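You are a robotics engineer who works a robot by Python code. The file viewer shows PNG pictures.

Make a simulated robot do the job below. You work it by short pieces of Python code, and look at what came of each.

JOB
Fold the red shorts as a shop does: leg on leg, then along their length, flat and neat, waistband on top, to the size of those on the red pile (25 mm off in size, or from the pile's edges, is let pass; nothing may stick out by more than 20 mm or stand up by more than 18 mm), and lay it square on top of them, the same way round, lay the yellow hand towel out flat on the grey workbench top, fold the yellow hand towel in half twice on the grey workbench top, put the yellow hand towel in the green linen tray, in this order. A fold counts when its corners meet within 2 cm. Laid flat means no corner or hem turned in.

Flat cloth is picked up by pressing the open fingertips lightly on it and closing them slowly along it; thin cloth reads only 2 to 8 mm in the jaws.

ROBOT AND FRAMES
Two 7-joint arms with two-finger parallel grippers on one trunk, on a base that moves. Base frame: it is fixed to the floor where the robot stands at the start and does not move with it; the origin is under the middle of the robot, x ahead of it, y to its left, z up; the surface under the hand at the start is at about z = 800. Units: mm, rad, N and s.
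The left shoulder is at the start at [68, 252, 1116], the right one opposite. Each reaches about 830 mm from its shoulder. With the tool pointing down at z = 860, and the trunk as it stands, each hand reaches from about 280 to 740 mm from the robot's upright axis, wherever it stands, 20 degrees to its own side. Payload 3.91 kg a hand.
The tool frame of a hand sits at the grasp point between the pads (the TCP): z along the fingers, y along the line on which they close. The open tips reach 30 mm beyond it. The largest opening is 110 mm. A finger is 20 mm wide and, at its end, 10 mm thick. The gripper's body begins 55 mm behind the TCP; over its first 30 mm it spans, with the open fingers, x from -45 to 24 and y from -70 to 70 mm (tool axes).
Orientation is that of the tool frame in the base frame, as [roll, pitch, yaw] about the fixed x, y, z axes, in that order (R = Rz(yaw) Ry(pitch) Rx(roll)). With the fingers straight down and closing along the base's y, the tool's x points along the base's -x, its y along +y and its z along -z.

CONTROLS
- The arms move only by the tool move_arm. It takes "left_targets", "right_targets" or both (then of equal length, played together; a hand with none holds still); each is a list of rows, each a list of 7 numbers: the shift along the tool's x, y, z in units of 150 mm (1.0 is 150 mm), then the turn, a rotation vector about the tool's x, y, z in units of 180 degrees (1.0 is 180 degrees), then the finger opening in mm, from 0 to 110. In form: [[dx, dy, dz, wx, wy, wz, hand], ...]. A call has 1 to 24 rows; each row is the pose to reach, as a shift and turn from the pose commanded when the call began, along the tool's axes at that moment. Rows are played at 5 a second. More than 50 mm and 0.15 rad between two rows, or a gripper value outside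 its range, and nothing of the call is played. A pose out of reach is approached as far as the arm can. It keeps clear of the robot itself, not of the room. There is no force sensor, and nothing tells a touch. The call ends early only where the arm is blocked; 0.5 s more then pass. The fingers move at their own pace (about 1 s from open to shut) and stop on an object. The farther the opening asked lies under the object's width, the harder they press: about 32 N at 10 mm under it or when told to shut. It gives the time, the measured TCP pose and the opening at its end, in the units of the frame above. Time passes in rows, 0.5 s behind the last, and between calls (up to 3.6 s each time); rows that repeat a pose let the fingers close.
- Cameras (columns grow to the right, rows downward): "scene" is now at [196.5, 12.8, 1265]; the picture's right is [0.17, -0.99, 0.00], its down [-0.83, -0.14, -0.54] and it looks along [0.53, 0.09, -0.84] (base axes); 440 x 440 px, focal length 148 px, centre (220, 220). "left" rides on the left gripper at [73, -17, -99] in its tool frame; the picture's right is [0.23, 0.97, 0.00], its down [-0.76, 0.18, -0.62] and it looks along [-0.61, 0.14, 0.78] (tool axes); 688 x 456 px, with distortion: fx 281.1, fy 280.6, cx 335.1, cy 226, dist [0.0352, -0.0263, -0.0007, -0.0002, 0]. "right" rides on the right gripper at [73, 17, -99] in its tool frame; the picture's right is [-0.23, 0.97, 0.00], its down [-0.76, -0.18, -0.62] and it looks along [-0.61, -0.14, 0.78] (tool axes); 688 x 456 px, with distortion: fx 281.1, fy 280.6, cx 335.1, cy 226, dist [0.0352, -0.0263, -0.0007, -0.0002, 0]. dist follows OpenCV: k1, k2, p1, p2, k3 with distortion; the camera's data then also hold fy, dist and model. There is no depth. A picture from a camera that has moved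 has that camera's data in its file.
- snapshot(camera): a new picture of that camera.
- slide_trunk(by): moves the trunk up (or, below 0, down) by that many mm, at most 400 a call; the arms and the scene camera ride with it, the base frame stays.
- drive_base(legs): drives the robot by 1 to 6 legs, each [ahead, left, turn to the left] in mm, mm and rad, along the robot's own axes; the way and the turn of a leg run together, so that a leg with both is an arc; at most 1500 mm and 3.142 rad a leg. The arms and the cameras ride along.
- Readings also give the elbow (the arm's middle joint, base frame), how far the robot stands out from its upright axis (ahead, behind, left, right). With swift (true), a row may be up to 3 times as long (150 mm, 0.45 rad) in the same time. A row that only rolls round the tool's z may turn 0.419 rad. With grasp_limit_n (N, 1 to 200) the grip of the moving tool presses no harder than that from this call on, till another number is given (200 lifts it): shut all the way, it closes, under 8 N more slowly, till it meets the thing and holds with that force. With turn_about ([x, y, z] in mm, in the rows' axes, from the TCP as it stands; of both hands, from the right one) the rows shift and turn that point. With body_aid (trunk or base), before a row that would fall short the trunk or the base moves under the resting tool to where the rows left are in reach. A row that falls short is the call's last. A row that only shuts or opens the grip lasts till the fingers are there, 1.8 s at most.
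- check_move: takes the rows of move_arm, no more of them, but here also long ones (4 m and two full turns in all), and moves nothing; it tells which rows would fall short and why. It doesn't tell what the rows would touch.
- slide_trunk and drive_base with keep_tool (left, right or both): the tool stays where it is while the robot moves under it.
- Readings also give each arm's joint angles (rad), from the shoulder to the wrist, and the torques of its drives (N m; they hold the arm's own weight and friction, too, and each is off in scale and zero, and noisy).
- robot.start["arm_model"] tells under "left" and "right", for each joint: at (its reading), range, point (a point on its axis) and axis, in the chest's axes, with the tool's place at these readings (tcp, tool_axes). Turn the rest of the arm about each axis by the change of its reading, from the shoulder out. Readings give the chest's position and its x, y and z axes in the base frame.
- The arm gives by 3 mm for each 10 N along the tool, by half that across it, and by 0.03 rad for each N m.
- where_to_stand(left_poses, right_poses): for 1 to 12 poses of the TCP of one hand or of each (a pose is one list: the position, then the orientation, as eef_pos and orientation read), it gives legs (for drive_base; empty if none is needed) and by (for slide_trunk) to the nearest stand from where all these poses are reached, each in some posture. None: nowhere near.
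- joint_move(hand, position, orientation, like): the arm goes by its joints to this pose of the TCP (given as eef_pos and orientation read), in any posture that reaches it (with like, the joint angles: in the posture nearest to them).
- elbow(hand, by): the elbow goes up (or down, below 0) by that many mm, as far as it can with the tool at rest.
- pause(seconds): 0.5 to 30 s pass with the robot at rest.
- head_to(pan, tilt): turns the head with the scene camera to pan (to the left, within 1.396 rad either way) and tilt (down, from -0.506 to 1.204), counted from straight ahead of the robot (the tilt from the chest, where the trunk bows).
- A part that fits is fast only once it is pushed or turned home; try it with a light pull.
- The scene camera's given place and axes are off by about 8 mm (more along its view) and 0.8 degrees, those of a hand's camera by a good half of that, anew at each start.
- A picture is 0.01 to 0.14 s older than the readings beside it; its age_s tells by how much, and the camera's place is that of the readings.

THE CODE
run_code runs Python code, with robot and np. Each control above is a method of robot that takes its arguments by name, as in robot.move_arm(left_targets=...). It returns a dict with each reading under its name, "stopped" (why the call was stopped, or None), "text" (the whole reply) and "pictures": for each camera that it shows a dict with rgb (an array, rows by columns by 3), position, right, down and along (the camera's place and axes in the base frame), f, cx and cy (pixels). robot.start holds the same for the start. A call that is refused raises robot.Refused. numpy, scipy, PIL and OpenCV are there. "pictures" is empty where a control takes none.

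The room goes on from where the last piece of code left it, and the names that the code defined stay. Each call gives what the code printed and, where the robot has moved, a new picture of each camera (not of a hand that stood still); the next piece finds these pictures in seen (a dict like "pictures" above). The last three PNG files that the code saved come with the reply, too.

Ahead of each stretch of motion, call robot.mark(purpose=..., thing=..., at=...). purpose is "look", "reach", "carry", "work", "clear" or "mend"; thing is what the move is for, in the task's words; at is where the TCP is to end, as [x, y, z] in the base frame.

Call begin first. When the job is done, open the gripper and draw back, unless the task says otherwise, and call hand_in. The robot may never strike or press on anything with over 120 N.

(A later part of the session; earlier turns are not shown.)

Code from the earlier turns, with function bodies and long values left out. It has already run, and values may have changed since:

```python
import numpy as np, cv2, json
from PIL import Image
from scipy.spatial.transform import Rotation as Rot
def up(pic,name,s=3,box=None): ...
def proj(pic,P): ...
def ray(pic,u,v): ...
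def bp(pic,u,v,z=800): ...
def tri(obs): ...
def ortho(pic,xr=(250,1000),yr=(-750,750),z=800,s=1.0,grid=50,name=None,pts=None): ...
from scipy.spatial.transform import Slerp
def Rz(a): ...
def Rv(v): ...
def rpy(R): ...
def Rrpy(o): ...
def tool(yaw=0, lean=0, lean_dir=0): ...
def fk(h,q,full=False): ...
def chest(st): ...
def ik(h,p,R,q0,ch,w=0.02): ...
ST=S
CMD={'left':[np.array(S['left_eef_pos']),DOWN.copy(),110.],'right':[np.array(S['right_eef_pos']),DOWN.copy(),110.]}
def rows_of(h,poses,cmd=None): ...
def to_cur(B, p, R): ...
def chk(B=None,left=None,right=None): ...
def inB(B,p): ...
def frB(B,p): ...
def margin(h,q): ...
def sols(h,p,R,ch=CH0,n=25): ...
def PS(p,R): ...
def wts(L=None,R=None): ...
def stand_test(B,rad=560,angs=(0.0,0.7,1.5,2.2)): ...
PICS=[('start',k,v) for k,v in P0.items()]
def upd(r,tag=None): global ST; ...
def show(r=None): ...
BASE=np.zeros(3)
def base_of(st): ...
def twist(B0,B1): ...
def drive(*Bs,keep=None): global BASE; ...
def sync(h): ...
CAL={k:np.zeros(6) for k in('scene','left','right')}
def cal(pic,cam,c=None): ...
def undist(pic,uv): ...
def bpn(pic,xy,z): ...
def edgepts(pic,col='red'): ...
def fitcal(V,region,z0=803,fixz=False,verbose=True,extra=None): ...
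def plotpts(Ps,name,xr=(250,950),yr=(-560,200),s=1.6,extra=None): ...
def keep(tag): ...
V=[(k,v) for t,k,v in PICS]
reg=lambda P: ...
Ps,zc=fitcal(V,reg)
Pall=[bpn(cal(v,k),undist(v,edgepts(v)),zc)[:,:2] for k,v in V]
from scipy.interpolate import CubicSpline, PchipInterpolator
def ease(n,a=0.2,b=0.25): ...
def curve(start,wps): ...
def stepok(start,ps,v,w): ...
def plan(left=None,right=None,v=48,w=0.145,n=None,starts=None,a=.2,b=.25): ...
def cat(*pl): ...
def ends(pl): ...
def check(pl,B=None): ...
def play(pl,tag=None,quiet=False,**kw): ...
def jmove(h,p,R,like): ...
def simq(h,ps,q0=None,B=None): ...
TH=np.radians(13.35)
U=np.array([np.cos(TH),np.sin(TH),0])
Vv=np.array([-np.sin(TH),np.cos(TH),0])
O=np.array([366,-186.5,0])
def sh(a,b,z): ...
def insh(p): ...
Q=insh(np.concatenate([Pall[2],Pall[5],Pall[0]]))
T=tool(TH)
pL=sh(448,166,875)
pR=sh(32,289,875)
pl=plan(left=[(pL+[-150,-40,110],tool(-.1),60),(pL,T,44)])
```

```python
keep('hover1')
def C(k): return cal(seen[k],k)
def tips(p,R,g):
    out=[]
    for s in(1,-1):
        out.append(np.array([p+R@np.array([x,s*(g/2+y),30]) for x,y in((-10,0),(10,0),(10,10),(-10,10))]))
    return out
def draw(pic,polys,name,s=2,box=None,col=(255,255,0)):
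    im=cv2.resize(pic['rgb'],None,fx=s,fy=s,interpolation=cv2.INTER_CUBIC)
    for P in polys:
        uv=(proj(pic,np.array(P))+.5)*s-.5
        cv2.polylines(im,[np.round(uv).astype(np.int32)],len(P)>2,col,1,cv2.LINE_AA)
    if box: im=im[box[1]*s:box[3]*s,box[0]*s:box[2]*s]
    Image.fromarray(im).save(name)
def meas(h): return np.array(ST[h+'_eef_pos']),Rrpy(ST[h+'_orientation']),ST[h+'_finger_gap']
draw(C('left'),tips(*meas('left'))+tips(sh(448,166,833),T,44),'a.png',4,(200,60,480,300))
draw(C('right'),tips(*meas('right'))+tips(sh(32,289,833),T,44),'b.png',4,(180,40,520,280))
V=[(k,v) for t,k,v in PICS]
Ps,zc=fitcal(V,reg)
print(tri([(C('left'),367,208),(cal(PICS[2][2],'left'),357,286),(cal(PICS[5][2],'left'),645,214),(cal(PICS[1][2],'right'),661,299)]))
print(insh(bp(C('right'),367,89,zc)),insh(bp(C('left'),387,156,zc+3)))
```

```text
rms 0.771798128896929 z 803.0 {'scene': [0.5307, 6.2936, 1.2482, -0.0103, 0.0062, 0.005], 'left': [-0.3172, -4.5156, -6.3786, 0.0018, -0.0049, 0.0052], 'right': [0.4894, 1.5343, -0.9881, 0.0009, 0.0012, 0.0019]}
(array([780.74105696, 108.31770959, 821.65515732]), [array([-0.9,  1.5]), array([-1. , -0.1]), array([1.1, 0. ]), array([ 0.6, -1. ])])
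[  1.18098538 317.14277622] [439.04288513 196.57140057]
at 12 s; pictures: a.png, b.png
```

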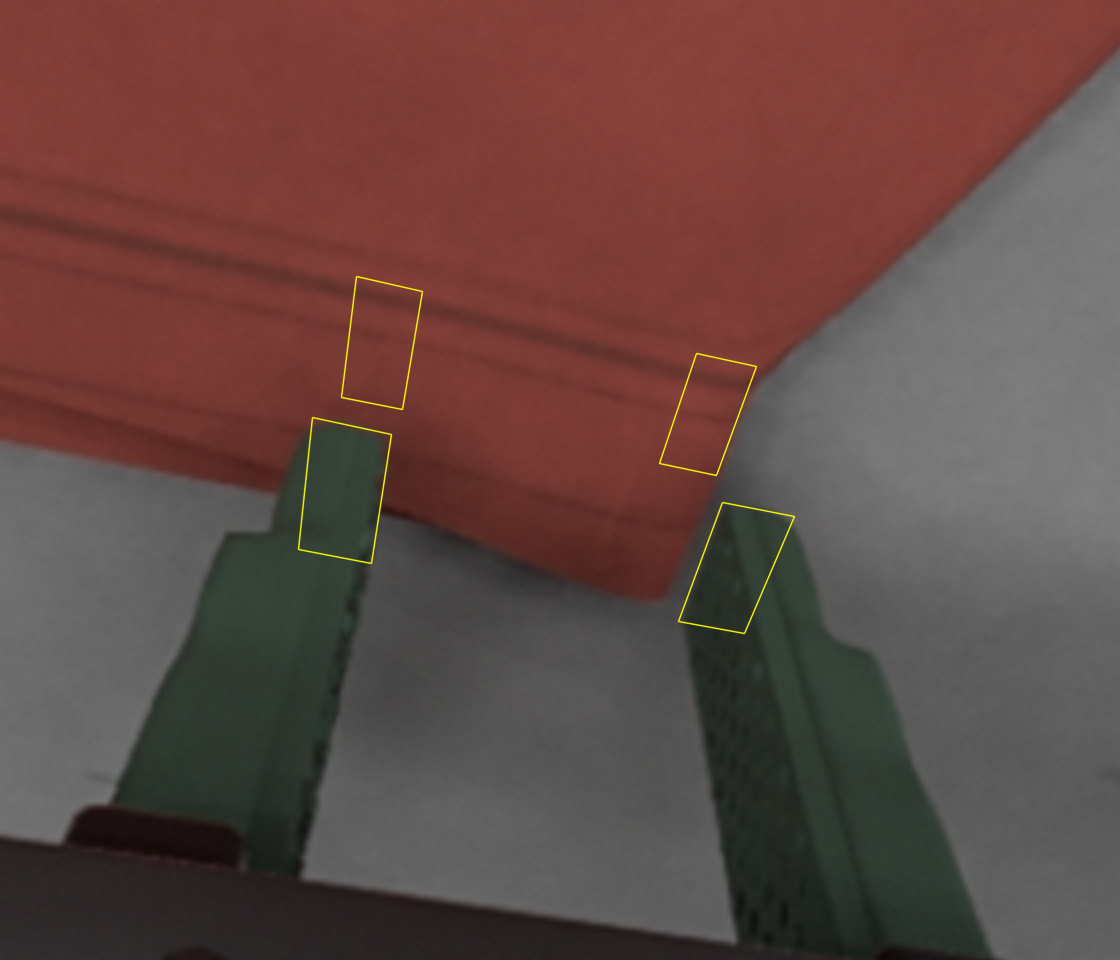

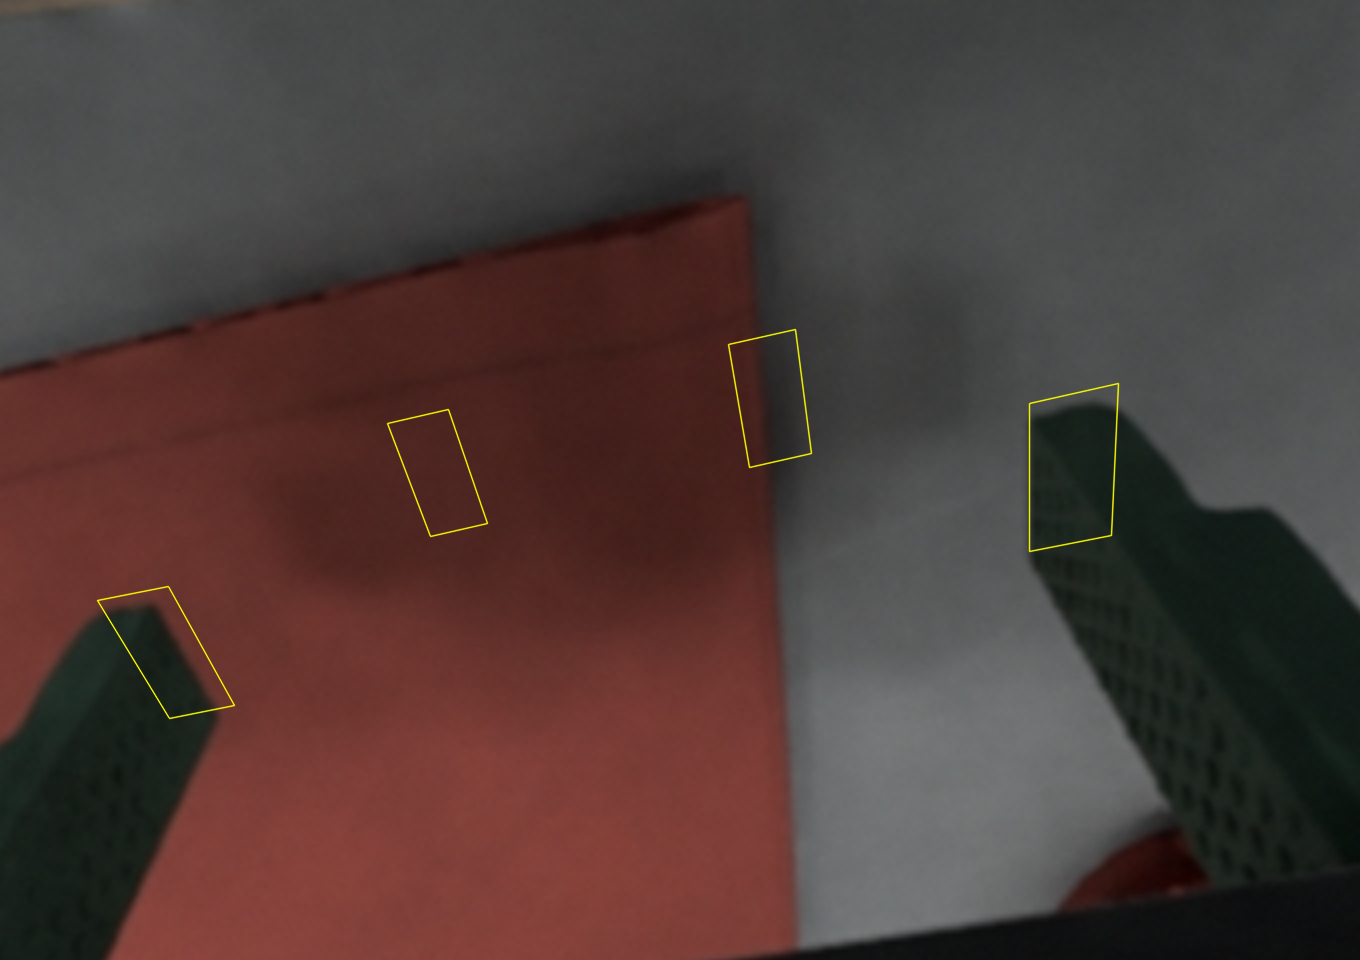

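```python
def syncp(*hs):
    for h in hs or ('left','right'): CMD[h][0]=np.array(ST[h+'_eef_pos'])
def at_tip(tp,R,g): return (np.array(tp,float)-30*R[:,2],R,g)
syncp()
T3=tool(TH,0.05,TH+np.pi/2)
gL=at_tip(sh(452,184,799.5),T3,40);gR=at_tip(sh(28,300,799.5),T3,40)
pl=plan(left=[(gL[0]+[0,0,22],T3,40),gL],right=[(gR[0]+[0,0,22],T3,40),gR],n=7,b=.5)
for i in range(len(pl['right'])): pl['right'][i]=(*pl['right'][i][:2],40)
check(pl)
tq0={h:np.array(ST[h+'_joint torques']) for h in CMD}
robot.mark(purpose='reach',thing='red shorts',at=list(map(float,gL[0])))
play(pl)
def force(h,t0):
    q=np.array(ST[h+'_joint angles']);P,R,pts,axs=fk(h,q,True);c,Cm=chest(ST)
    J=np.array([Cm@np.cross(a,(P-p)/1000) for a,p in zip(axs,pts)])
    return -np.linalg.lstsq(J,np.array(ST[h+'_joint torques'])-t0,rcond=None)[0]
for h in CMD: print(h,force(h,tq0[h]).round(1))
```

```text
rows 7 | every row is in reach
stopped: None t 14.0
left [760.1  99.  832.5] err [-2.9  0.6  3. ] [-0.002 -0.004  0.002] gap 40.1 q [ 1.92  1.26 -1.66  1.54 -1.61  1.29 -1.66] el [634.8, 380.0, 1094.0]
right [322.9 113.6 831.6] err [-0.7  0.3  2.1] [ 0.006  0.001 -0.004] gap 39.7 q [ 1.78 -0.3  -1.7   1.8   1.26 -1.63  0.92] el [170.3, -148.8, 1023.1]
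base [ 64.107 221.963  -0.958] [62.1, 220.5, -0.957] chest [92.6, 182.0, 1125.4]
left [ 0.8 -4.1  2.8]
right [ 0.  -3.1  5.8]
at 14 s; pictures: scene, right, left
```

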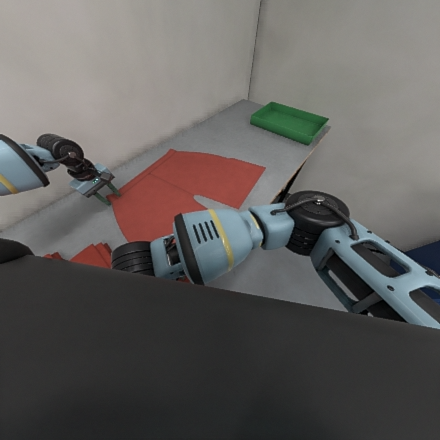

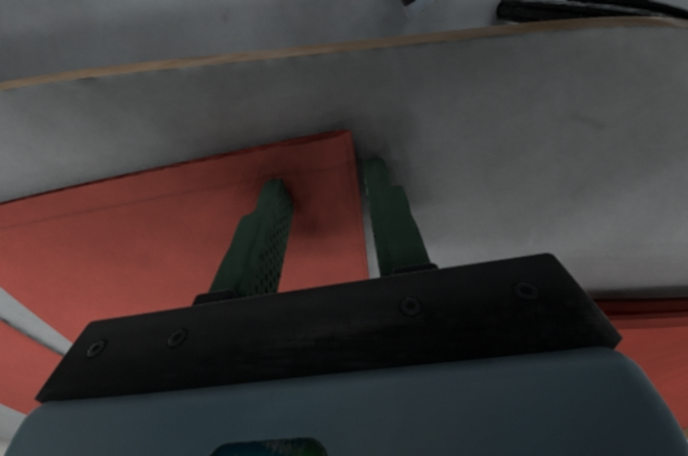

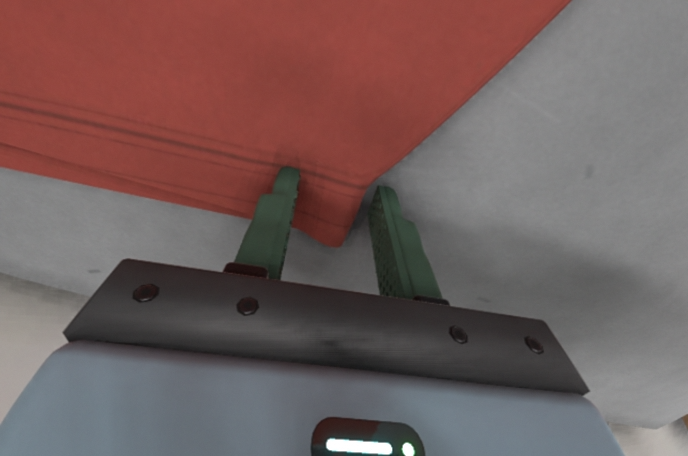

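```python
def closing(h,shift,g1=0,n=8,hold=2):
    p,R,g0=CMD[h];gs=np.linspace(g0,g1,n+1)[1:]
    ps=[(p+np.array(shift)*min(1,(i+1.5)/n),R,float(g)) for i,g in enumerate(gs)]
    return ps+[ps[-1]]*hold
robot.mark(purpose='reach',thing='red shorts',at=list(map(float,CMD['left'][0]-15*Vv)))
play({'left':closing('left',-13*Vv),'right':closing('right',-16*Vv)})
```

```text
stopped: None t 16.0
left [762.   85.3 832.3] err [-4.  -0.4  2.8] [-0.001  0.004 -0.001] gap 4.4 q [ 1.92  1.22 -1.65  1.5  -1.6   1.3  -1.66] el [638.6, 368.3, 1090.5]
right [326.7 100.2 833. ] err [-0.6  2.5  3.5] [-0.002 -0.003  0.002] gap 7.9 q [ 1.79 -0.27 -1.69  1.8   1.26 -1.63  0.89] el [166.1, -157.0, 1027.6]
base [ 64.107 221.963  -0.958] [62.1, 220.5, -0.957] chest [92.3, 182.4, 1125.3]
at 16 s; pictures: scene, right, left
```

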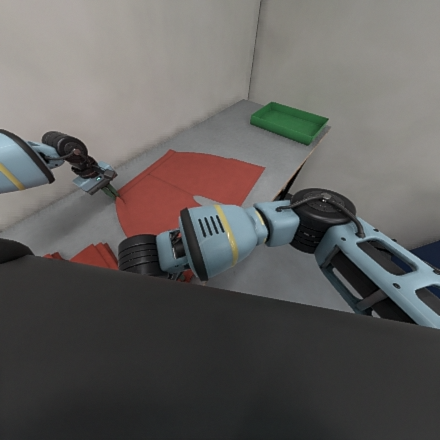

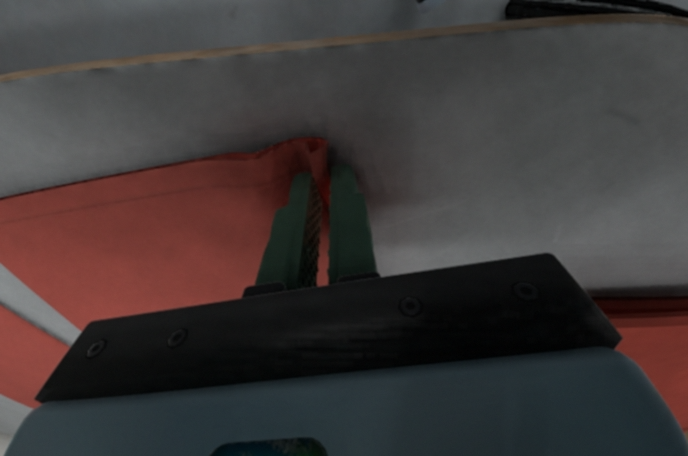

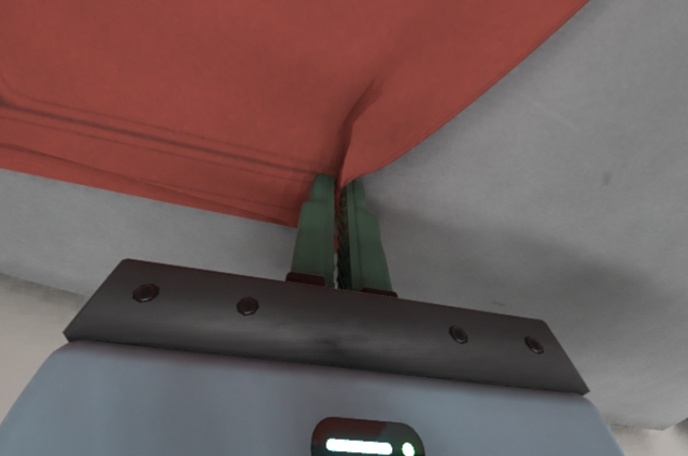

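```python
keep('pinch1')
up(seen['left'],'a.png',5,(250,60,450,280));up(seen['right'],'b.png',6,(230,110,400,290))
for h in CMD:
    p,R,g=meas(h);print(h,insh(p+30*R[:,2]).round(1))
```

```text
left [447.9 171.5]
right [ 28.  286.5]
at 16 s; pictures: a.png, b.png
```

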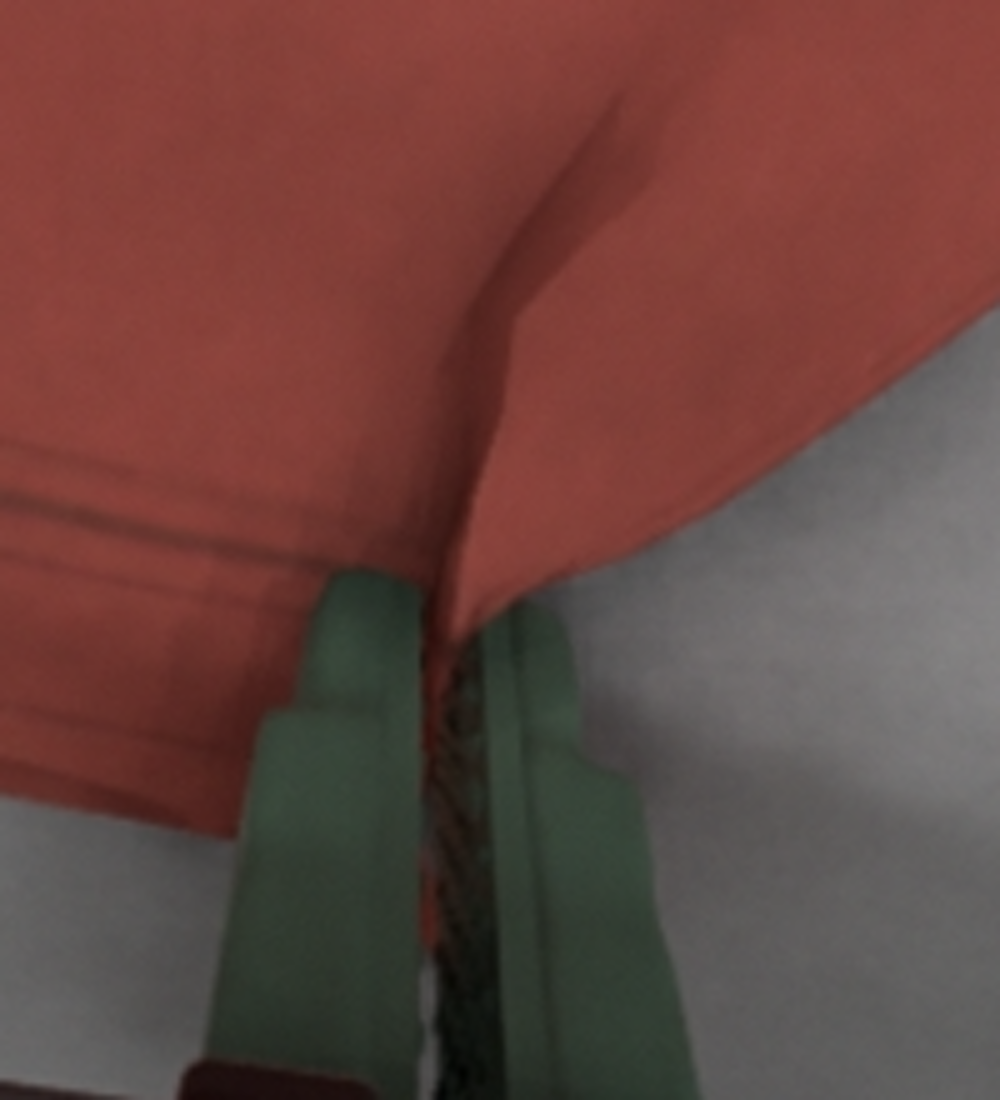

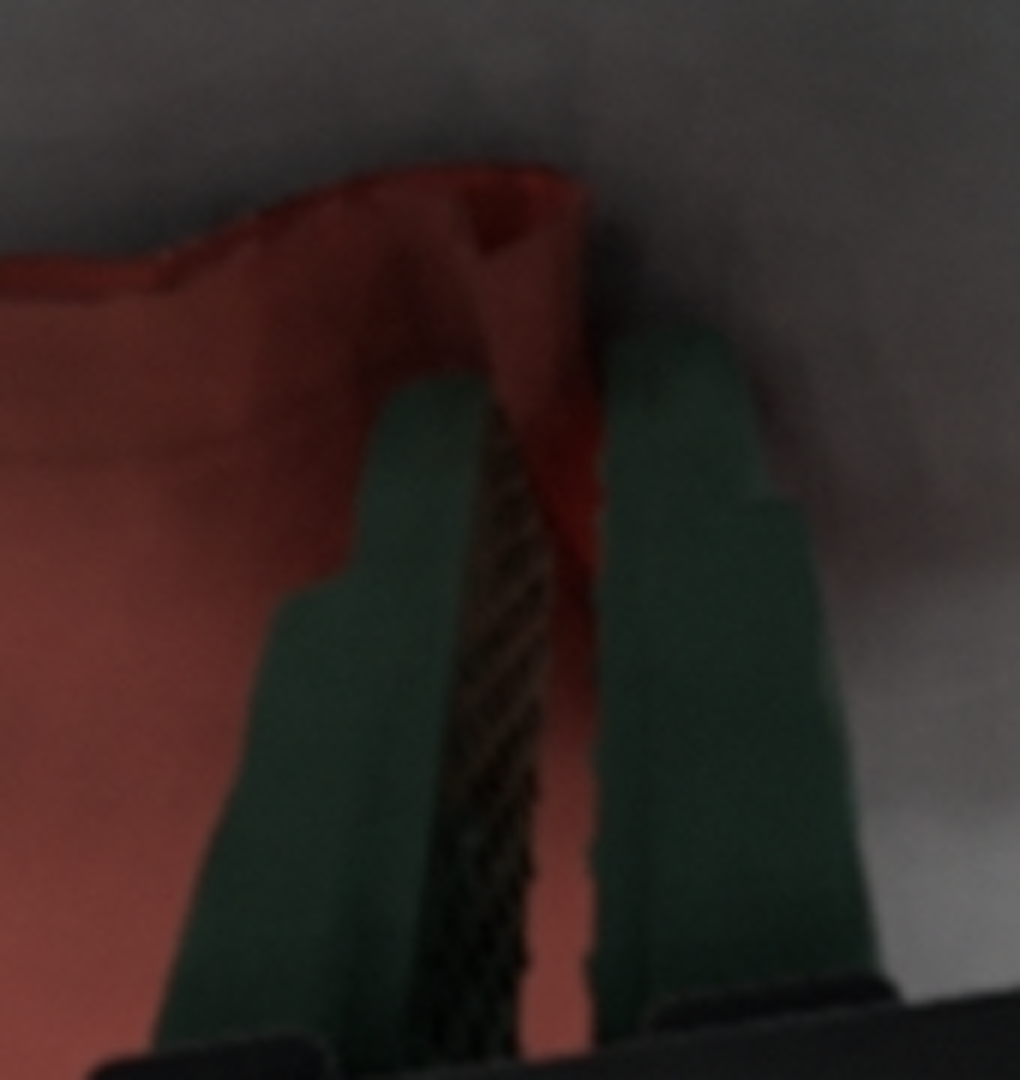

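```python
def TT(lean,yaw=0): return tool(TH+yaw,lean,TH+np.pi/2)
L=[at_tip(sh(446,160,826),TT(.03),0),at_tip(sh(428,95,905),TT(-.1,-.1),0)]
R_=[at_tip(sh(26,266,843),TT(.03),0),at_tip(sh(8,165,975),TT(-.1,-.1),0)]
pl=plan(left=L,right=R_,v=25);check(pl)
print(simq('left',pl['left'])[-1],simq('right',pl['right'])[-1])
```

```text
rows 11 | every row is in reach
(array([ 2.11158497,  0.90404504, -1.61949013,  1.1923051 , -1.54949839,
        1.66613141, -1.76296672]), np.float64(1.0764926355044404e-05)) (array([ 1.99791739, -0.00596962, -1.27004582,  1.75076104,  1.64134026,
       -1.8262302 ,  0.67637636]), np.float64(4.81682225586881e-06))
at 16 s; pictures: scene
```

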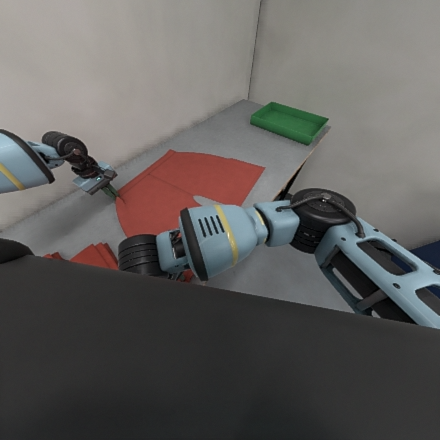

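```python
robot.mark(purpose='work',thing='red shorts',at=list(map(float,L[-1][0])))
play(pl);
```

```text
stopped: None t 18.7
left [758.6   3.1 936.4] err [-2.6  1.3  1.5] [-0.001  0.004 -0.003] gap 4.4 q [ 2.09  0.92 -1.6   1.22 -1.56  1.67 -1.75] el [639.0, 268.9, 1124.0]
right [ 337.2  -26.4 1006.3] err [0.8 0.6 1.4] [-0.001 -0.003  0.001] gap 2.8 q [ 2.08  0.01 -1.36  1.76  1.71 -1.72  0.67] el [106.7, -235.6, 1132.0]
base [ 64.107 221.963  -0.958] [62.1, 220.5, -0.957] chest [93.6, 181.9, 1127.9]
at 19 s; pictures: scene, right, left
```

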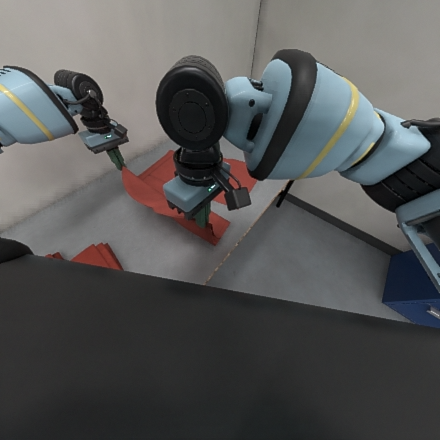

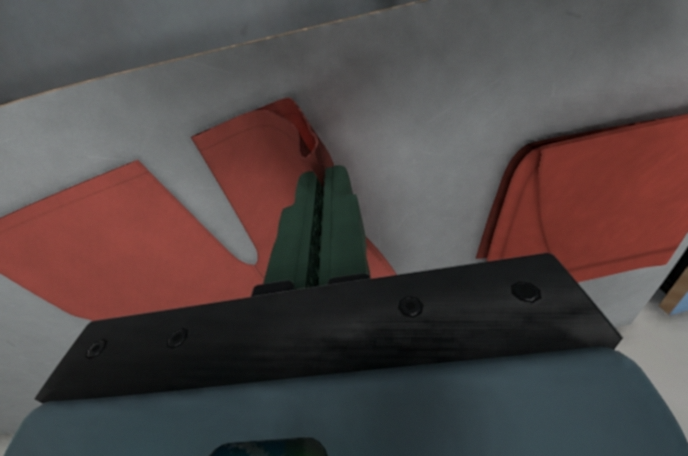

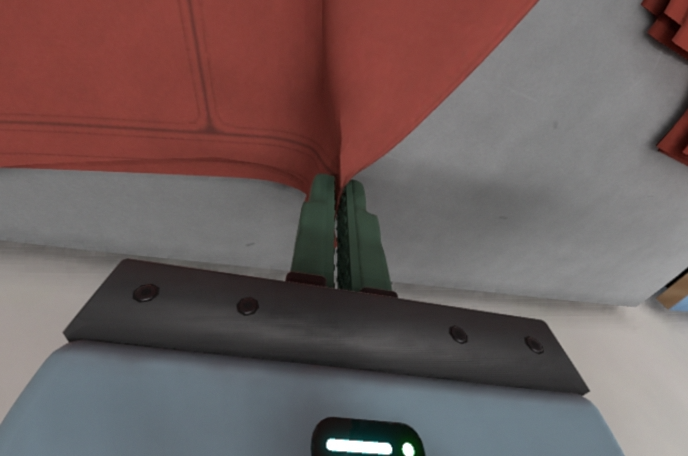

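```python
keep('lift1')
up(seen['scene'],'a.png',7,(90,120,270,260));up(seen['right'],'b.png',5,(170,70,420,290))
OUT=np.concatenate([Pall[0],Pall[2],Pall[3],Pall[5]]);OUT=OUT[OUT[:,1]<160]
ortho(C('right'),xr=(230,900),yr=(-560,560),s=1.2,z=803,name='c.png',pts=OUT[::12]);
```

```text
at 19 s; pictures: a.png, b.png, c.png
```

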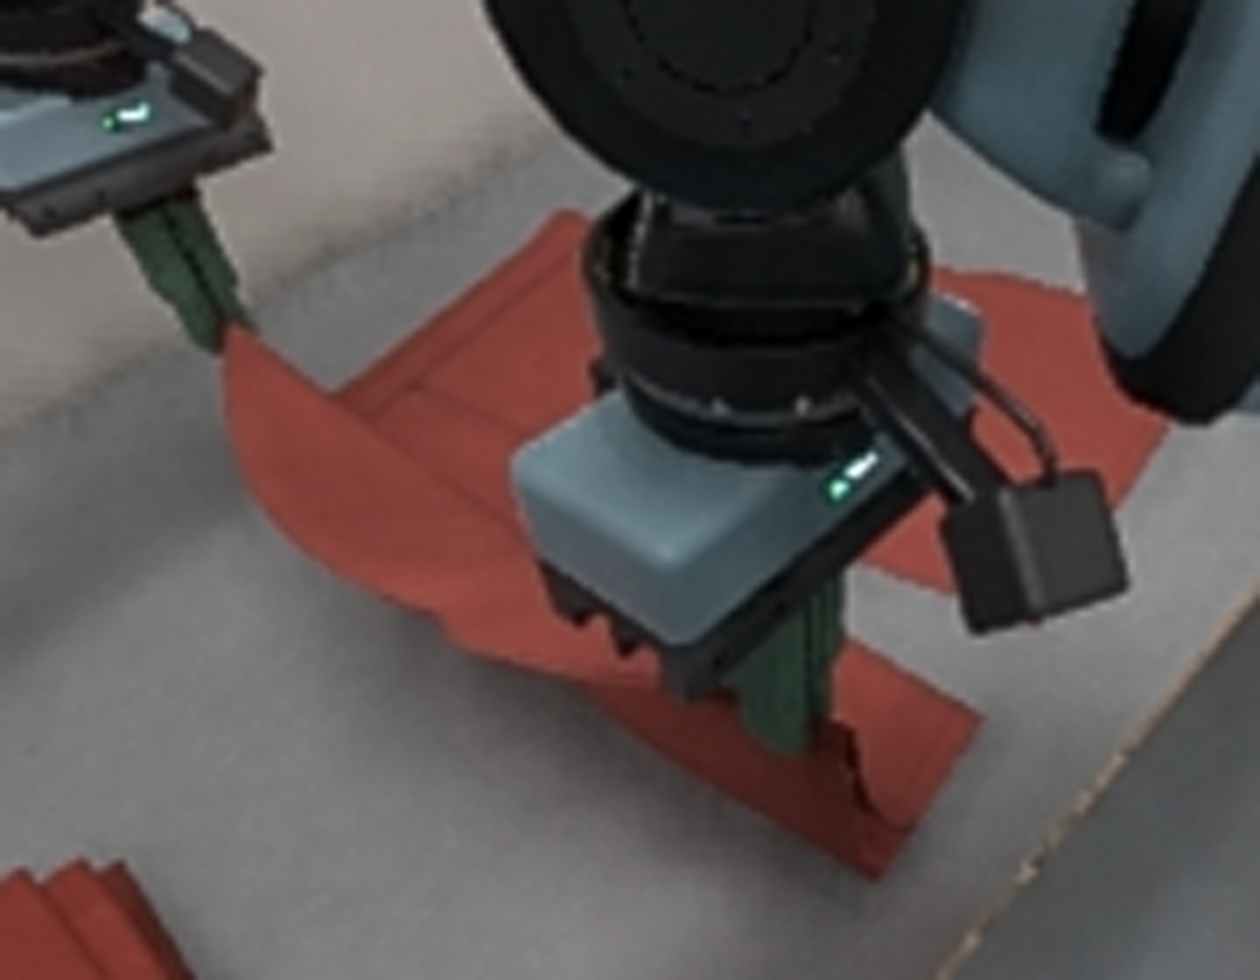

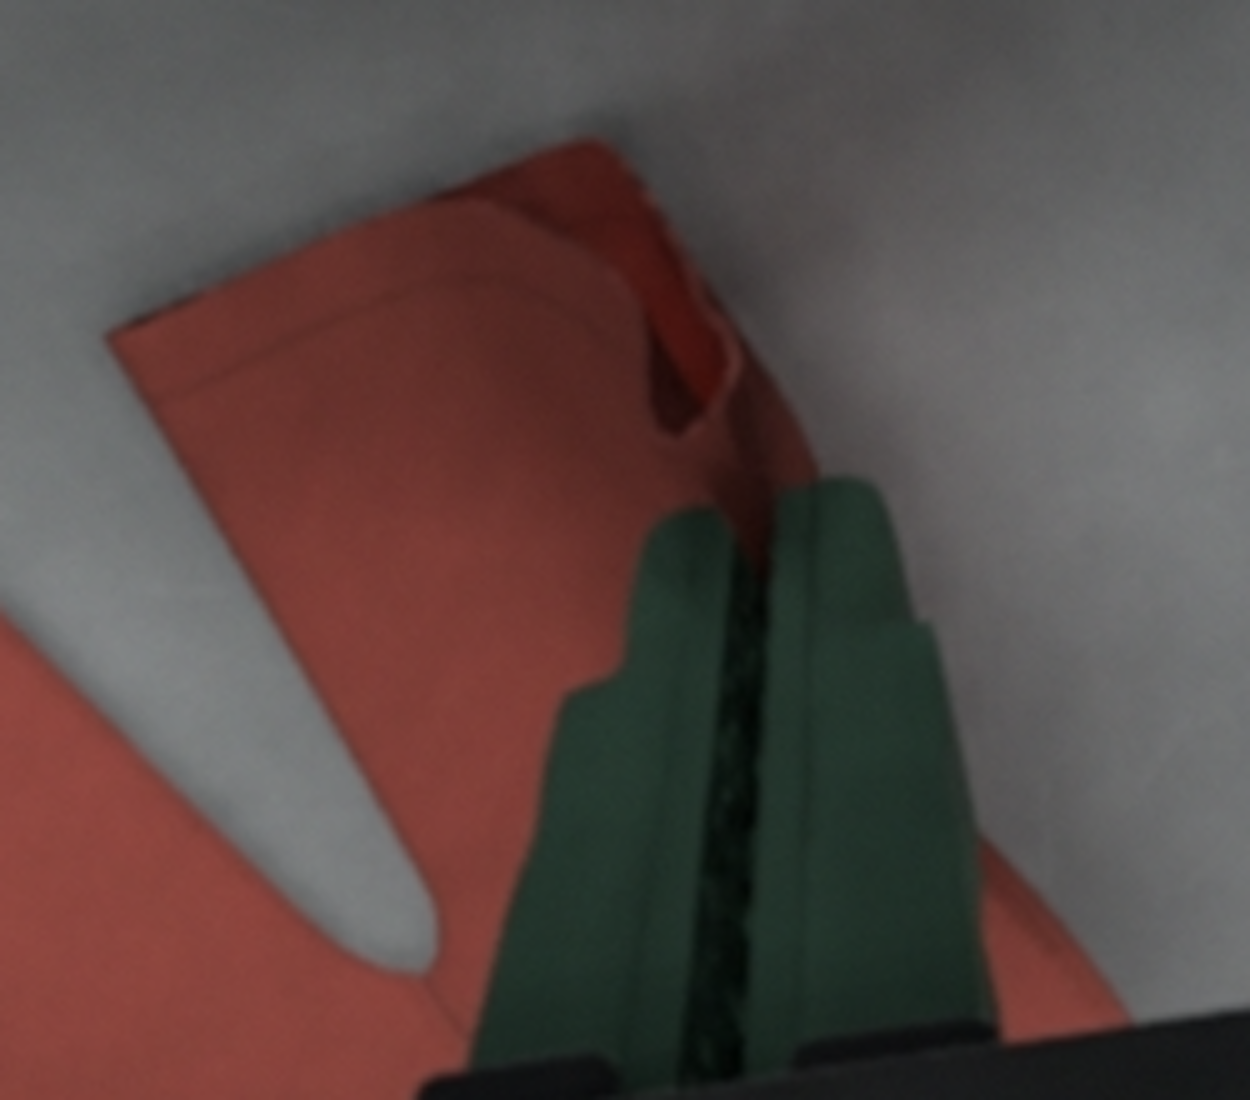

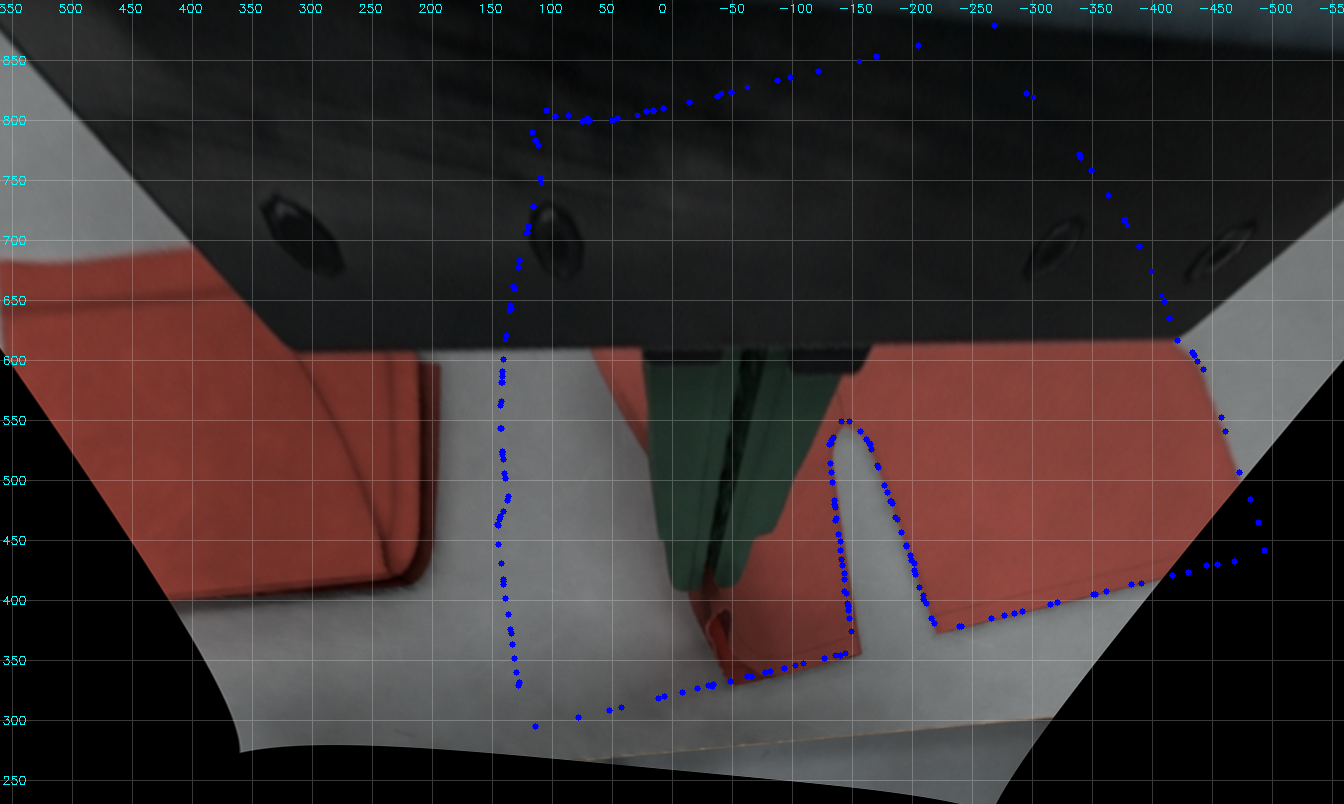

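```python
syncp()
def tipof(h): p,R,g=meas(h);return p+30*R[:,2]
def rigid(A,Bq):
    A=np.array(A)[:,:2];Bq=np.array(Bq)[:,:2];da=A[0]-A[1];db=Bq[0]-Bq[1]
    th=np.arctan2(db[1],db[0])-np.arctan2(da[1],da[0]);R2=Rz(th)[:2,:2];t=Bq.mean(0)-R2@A.mean(0)
    b=base_of(ST);return np.r_[R2@b[:2]+t,b[2]+th]
B2=rigid([tipof('left'),tipof('right')],[sh(456,-92,0),sh(39,-160,0)]);print(B2,twist(base_of(ST),B2))
def ride(B):
    b0=base_of(ST);return {h:[frB(B,inB(b0,CMD[h][0])),Rz(B[2]-b0[2])@CMD[h][1],CMD[h][2]] for h in CMD}
st=ride(B2)
L=[at_tip(sh(450,-150,850),TT(-.35),0),at_tip(sh(448,-166,815),TT(-.35),0)]
R_=[at_tip(sh(30,-252,870),TT(-.6),0),at_tip(sh(28,-282,815),TT(-.7),0)]
pl=plan(left=L,right=R_,v=25,starts=st);check(pl,B2)
print(simq('left',pl['left'],B=B2)[-1],simq('right',pl['right'],B=B2)[-1])
```

```text
[ 104.09616578 -185.43963408   -0.63365633] [321.7324315819576, -259.17846289606666, 0.32478377156503213]
rows 12 | every row is in reach
(array([ 1.94876081,  0.41426619, -1.71126677,  0.57729191, -1.65091013,
        1.68010483, -2.10637944]), np.float64(2.737575045899588e-05)) (array([ 1.61489556,  0.35689426, -1.29619955,  1.41646006,  1.83359305,
       -1.51502445,  0.11880986]), np.float64(1.1124099192145751e-05))
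at 19 s; pictures: scene
```

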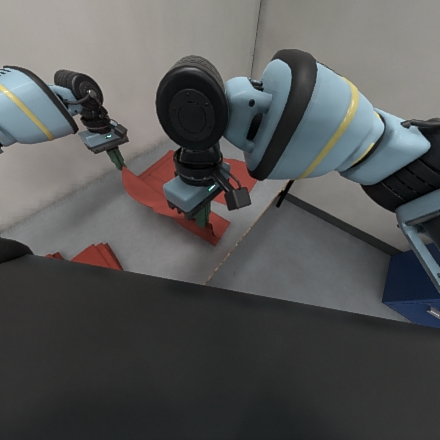

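```python
robot.mark(purpose='work',thing='red shorts',at=list(map(float,st['left'][0])))
drive(B2)
for h in CMD: print(h,insh(tipof(h)).round(1),tipof(h)[2].round(1))
```

```text
stopped: None t 22.4
left [ 819.9 -186.8  935.3] err [-1.1 -0.2 -1.1] [-0.003  0.003  0.001] gap 4.4 q [ 2.09  0.92 -1.6   1.22 -1.56  1.67 -1.75] el [625.8, 29.4, 1120.2]
right [ 429.5 -344.4 1006.1] err [-0.2  1.3 -0.2] [ 0.002 -0.004 -0.   ] gap 2.8 q [ 2.08  0.01 -1.36  1.76  1.71 -1.72  0.67] el [278.5, -615.5, 1129.9]
base [  92.578 -192.595   -0.642] [91.7, -195.8, -0.641] chest [133.4, -223.5, 1126.9]
left [ 440.5 -102.3] 905.4
right [  24.5 -165.4] 976.2
at 23 s; pictures: scene, right, left
```

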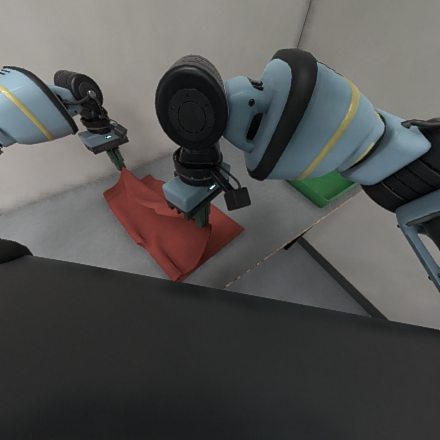

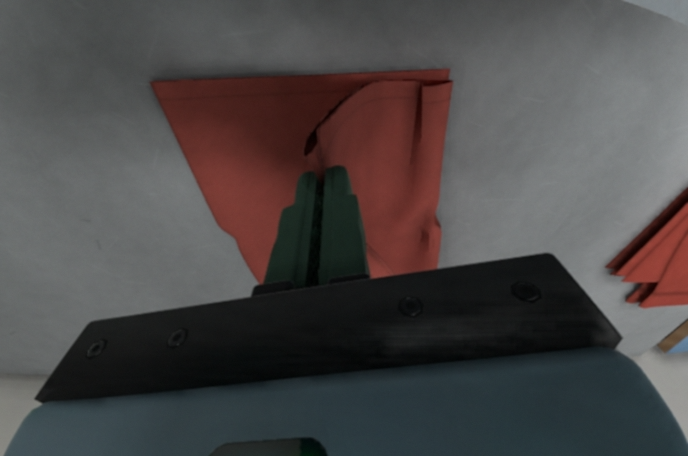

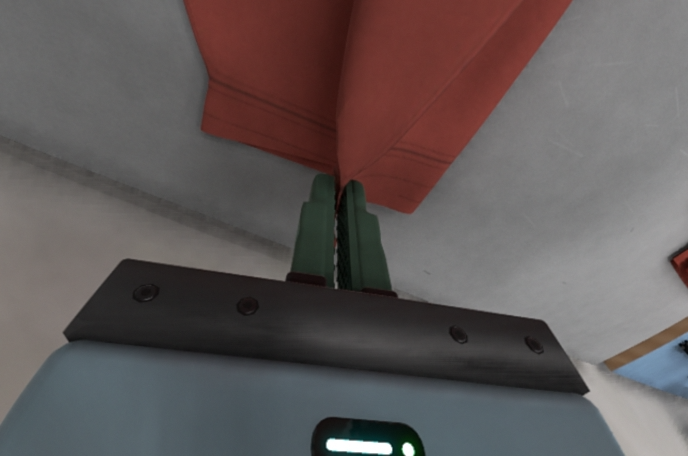

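```python
keep('drive2')
up(seen['scene'],'a.png',7,(85,140,265,295))
ortho(C('right'),xr=(280,780),yr=(-560,20),s=2,z=803,name='b.png',pts=OUT[::12]);
ortho(C('left'),xr=(600,950),yr=(-460,20),s=2.4,z=803,name='c.png',pts=OUT[::6]);
```

```text
at 23 s; pictures: a.png, b.png, c.png
```

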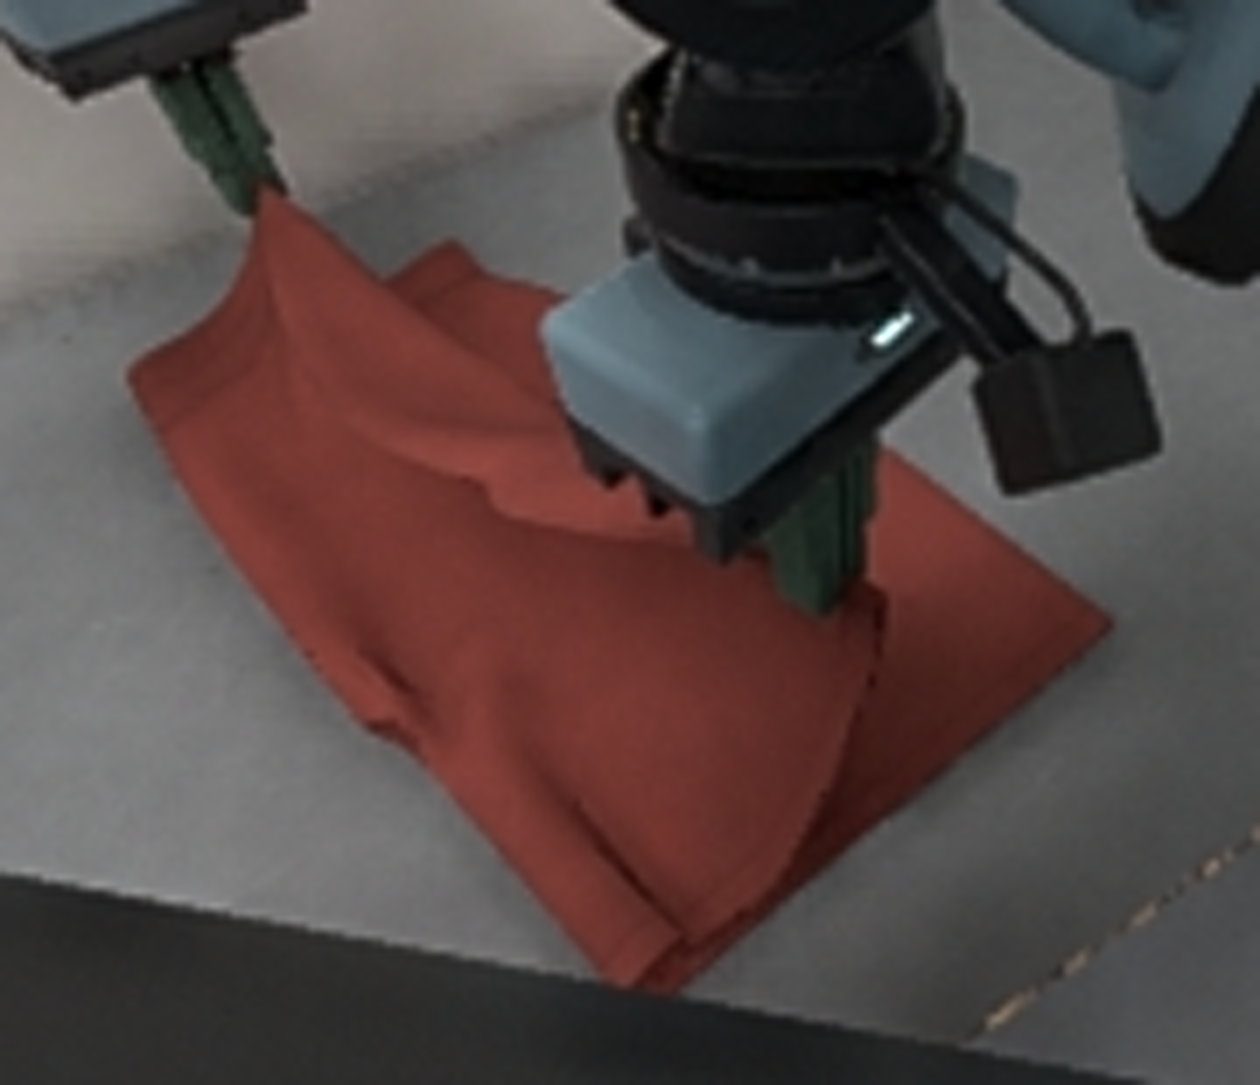

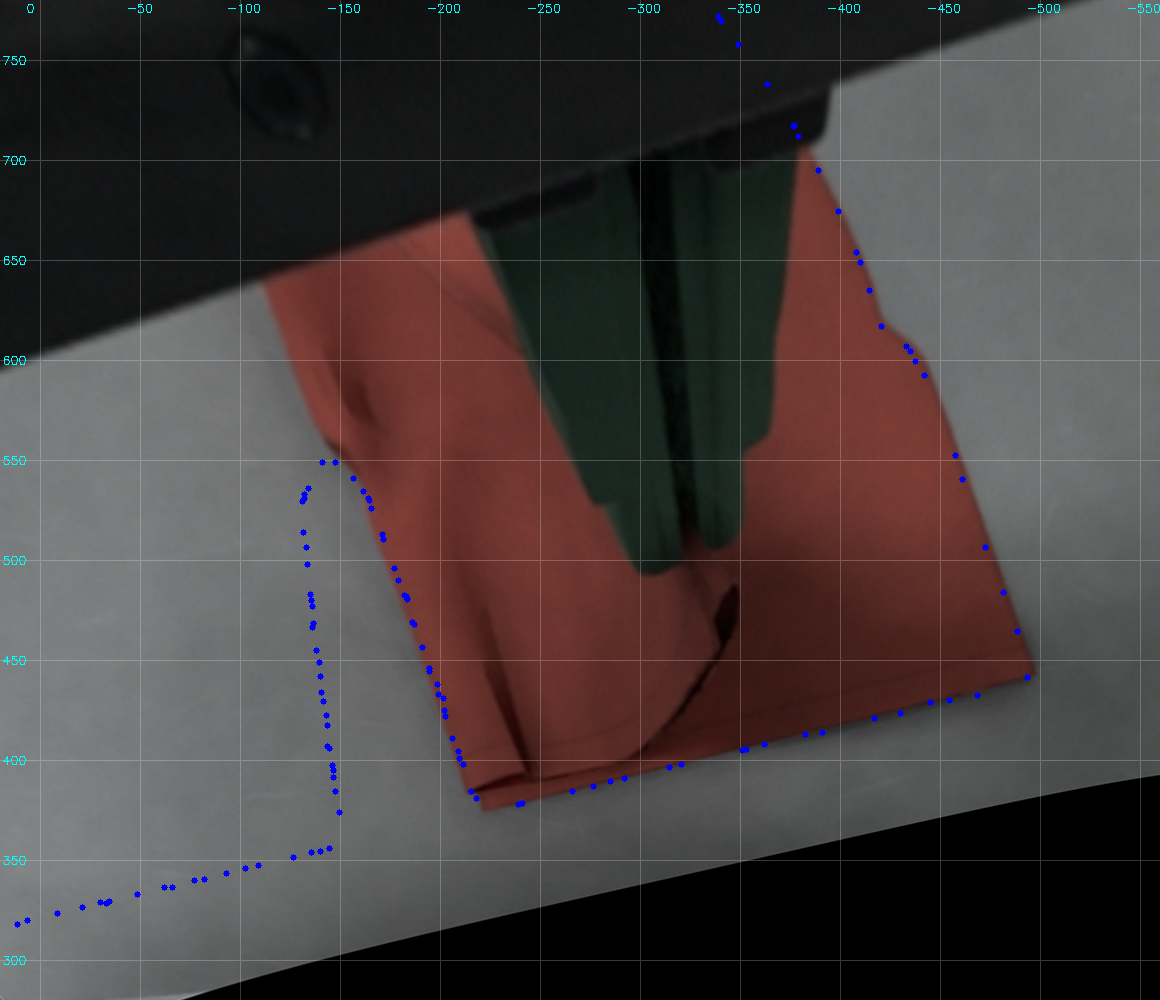

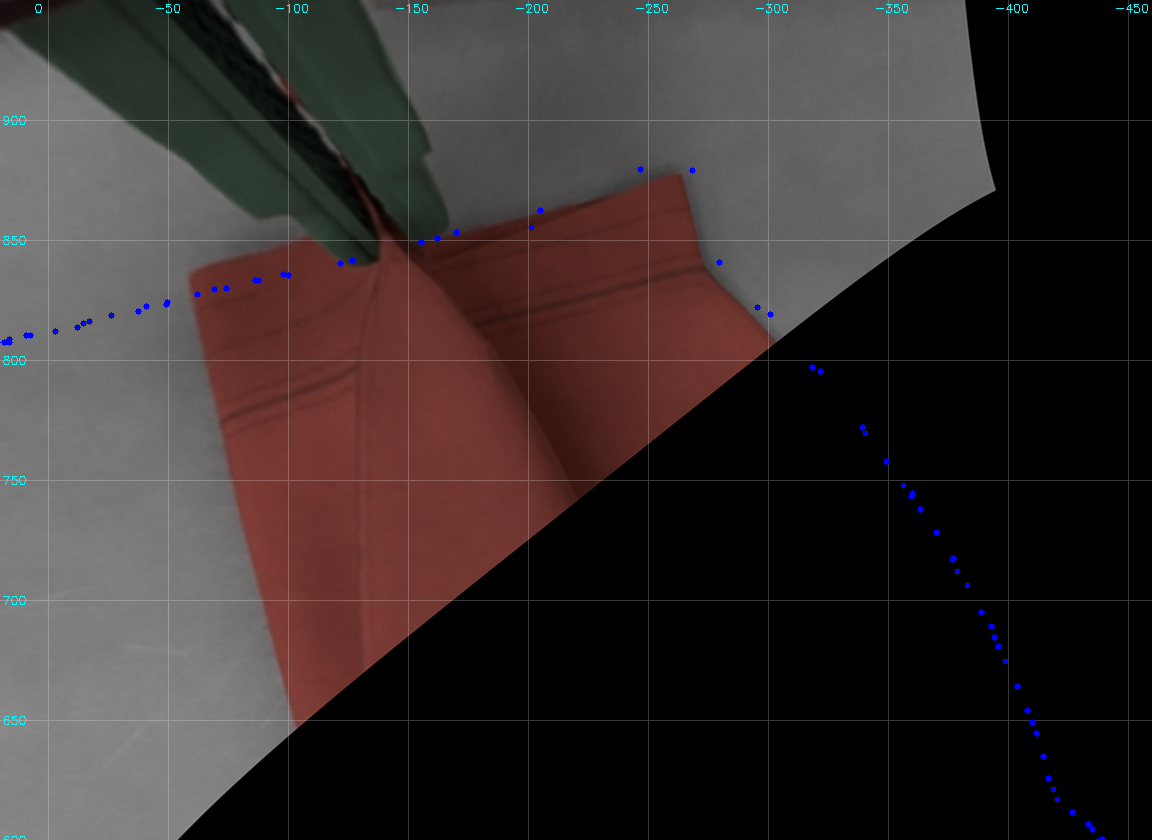

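```python
syncp()
L=[at_tip(sh(448,-146,858),TT(-.3),0),at_tip(sh(450,-165,817),TT(-.35),0)]
R_=[at_tip(sh(27,-250,880),TT(-.5),0),at_tip(sh(27,-290,817),TT(-.7),0)]
pl=plan(left=L,right=R_,v=30);check(pl)
print(simq('left',pl['left'])[-1])
if 'every row' in chk(left=pl['left'],right=pl['right'])['text']:
    robot.mark(purpose='work',thing='red shorts',at=list(map(float,L[-1][0])))
    play(pl)
```

```text
rows 10 | every row is in reach
(array([ 1.94769458,  0.39998726, -1.71173911,  0.48068833, -1.65611538,
        1.67570672, -2.1807787 ]), np.float64(9.65292236140984e-05))
stopped: None t 25.2
left [ 843.2 -254.2  844.2] err [-1.1 -1.1 -1. ] [ 0.001 -0.001  0.001] gap 4.4 q [ 1.94  0.41 -1.7   0.5  -1.66  1.68 -2.17] el [612.0, -137.4, 1074.9]
right [ 465.9 -480.8  839.6] err [ 2.2  0.4 -0.3] [ 0.    -0.003  0.003] gap 2.3 q [ 1.63  0.3  -1.3   1.34  1.83 -1.53  0.09] el [195.4, -673.8, 987.2]
base [  92.578 -192.595   -0.642] [91.8, -196.2, -0.641] chest [133.3, -224.6, 1127.7]
at 26 s; pictures: scene, right, left
```

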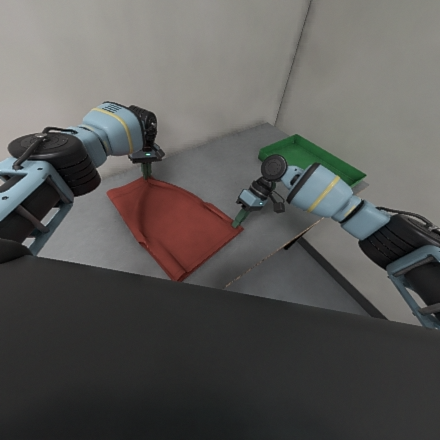

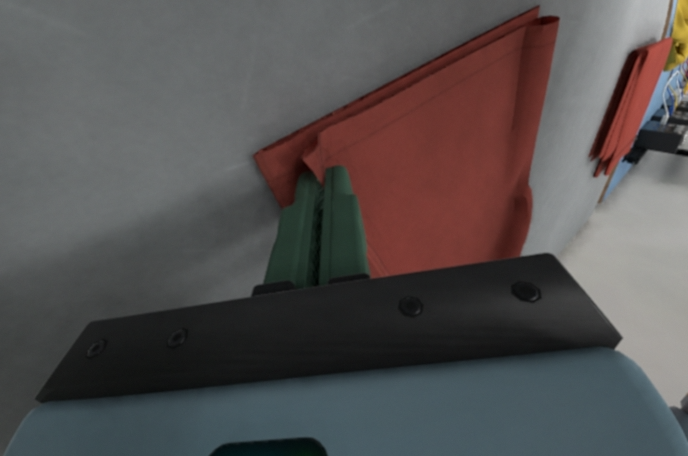

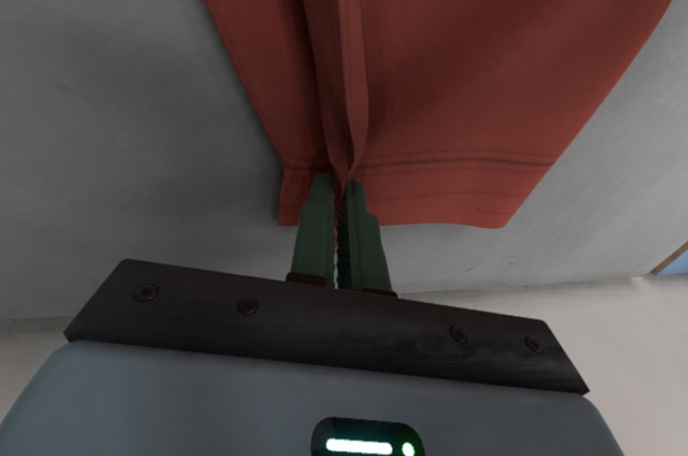

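```python
keep('laid1')
up(seen['scene'],'a.png',8,(95,160,255,290))
ortho(C('right'),xr=(330,650),yr=(-560,-100),s=2.6,z=805,name='b.png',pts=OUT[::12]);
up(seen['right'],'c.png',3,(230,0,688,290))
```

```text
at 26 s; pictures: a.png, b.png, c.png
```

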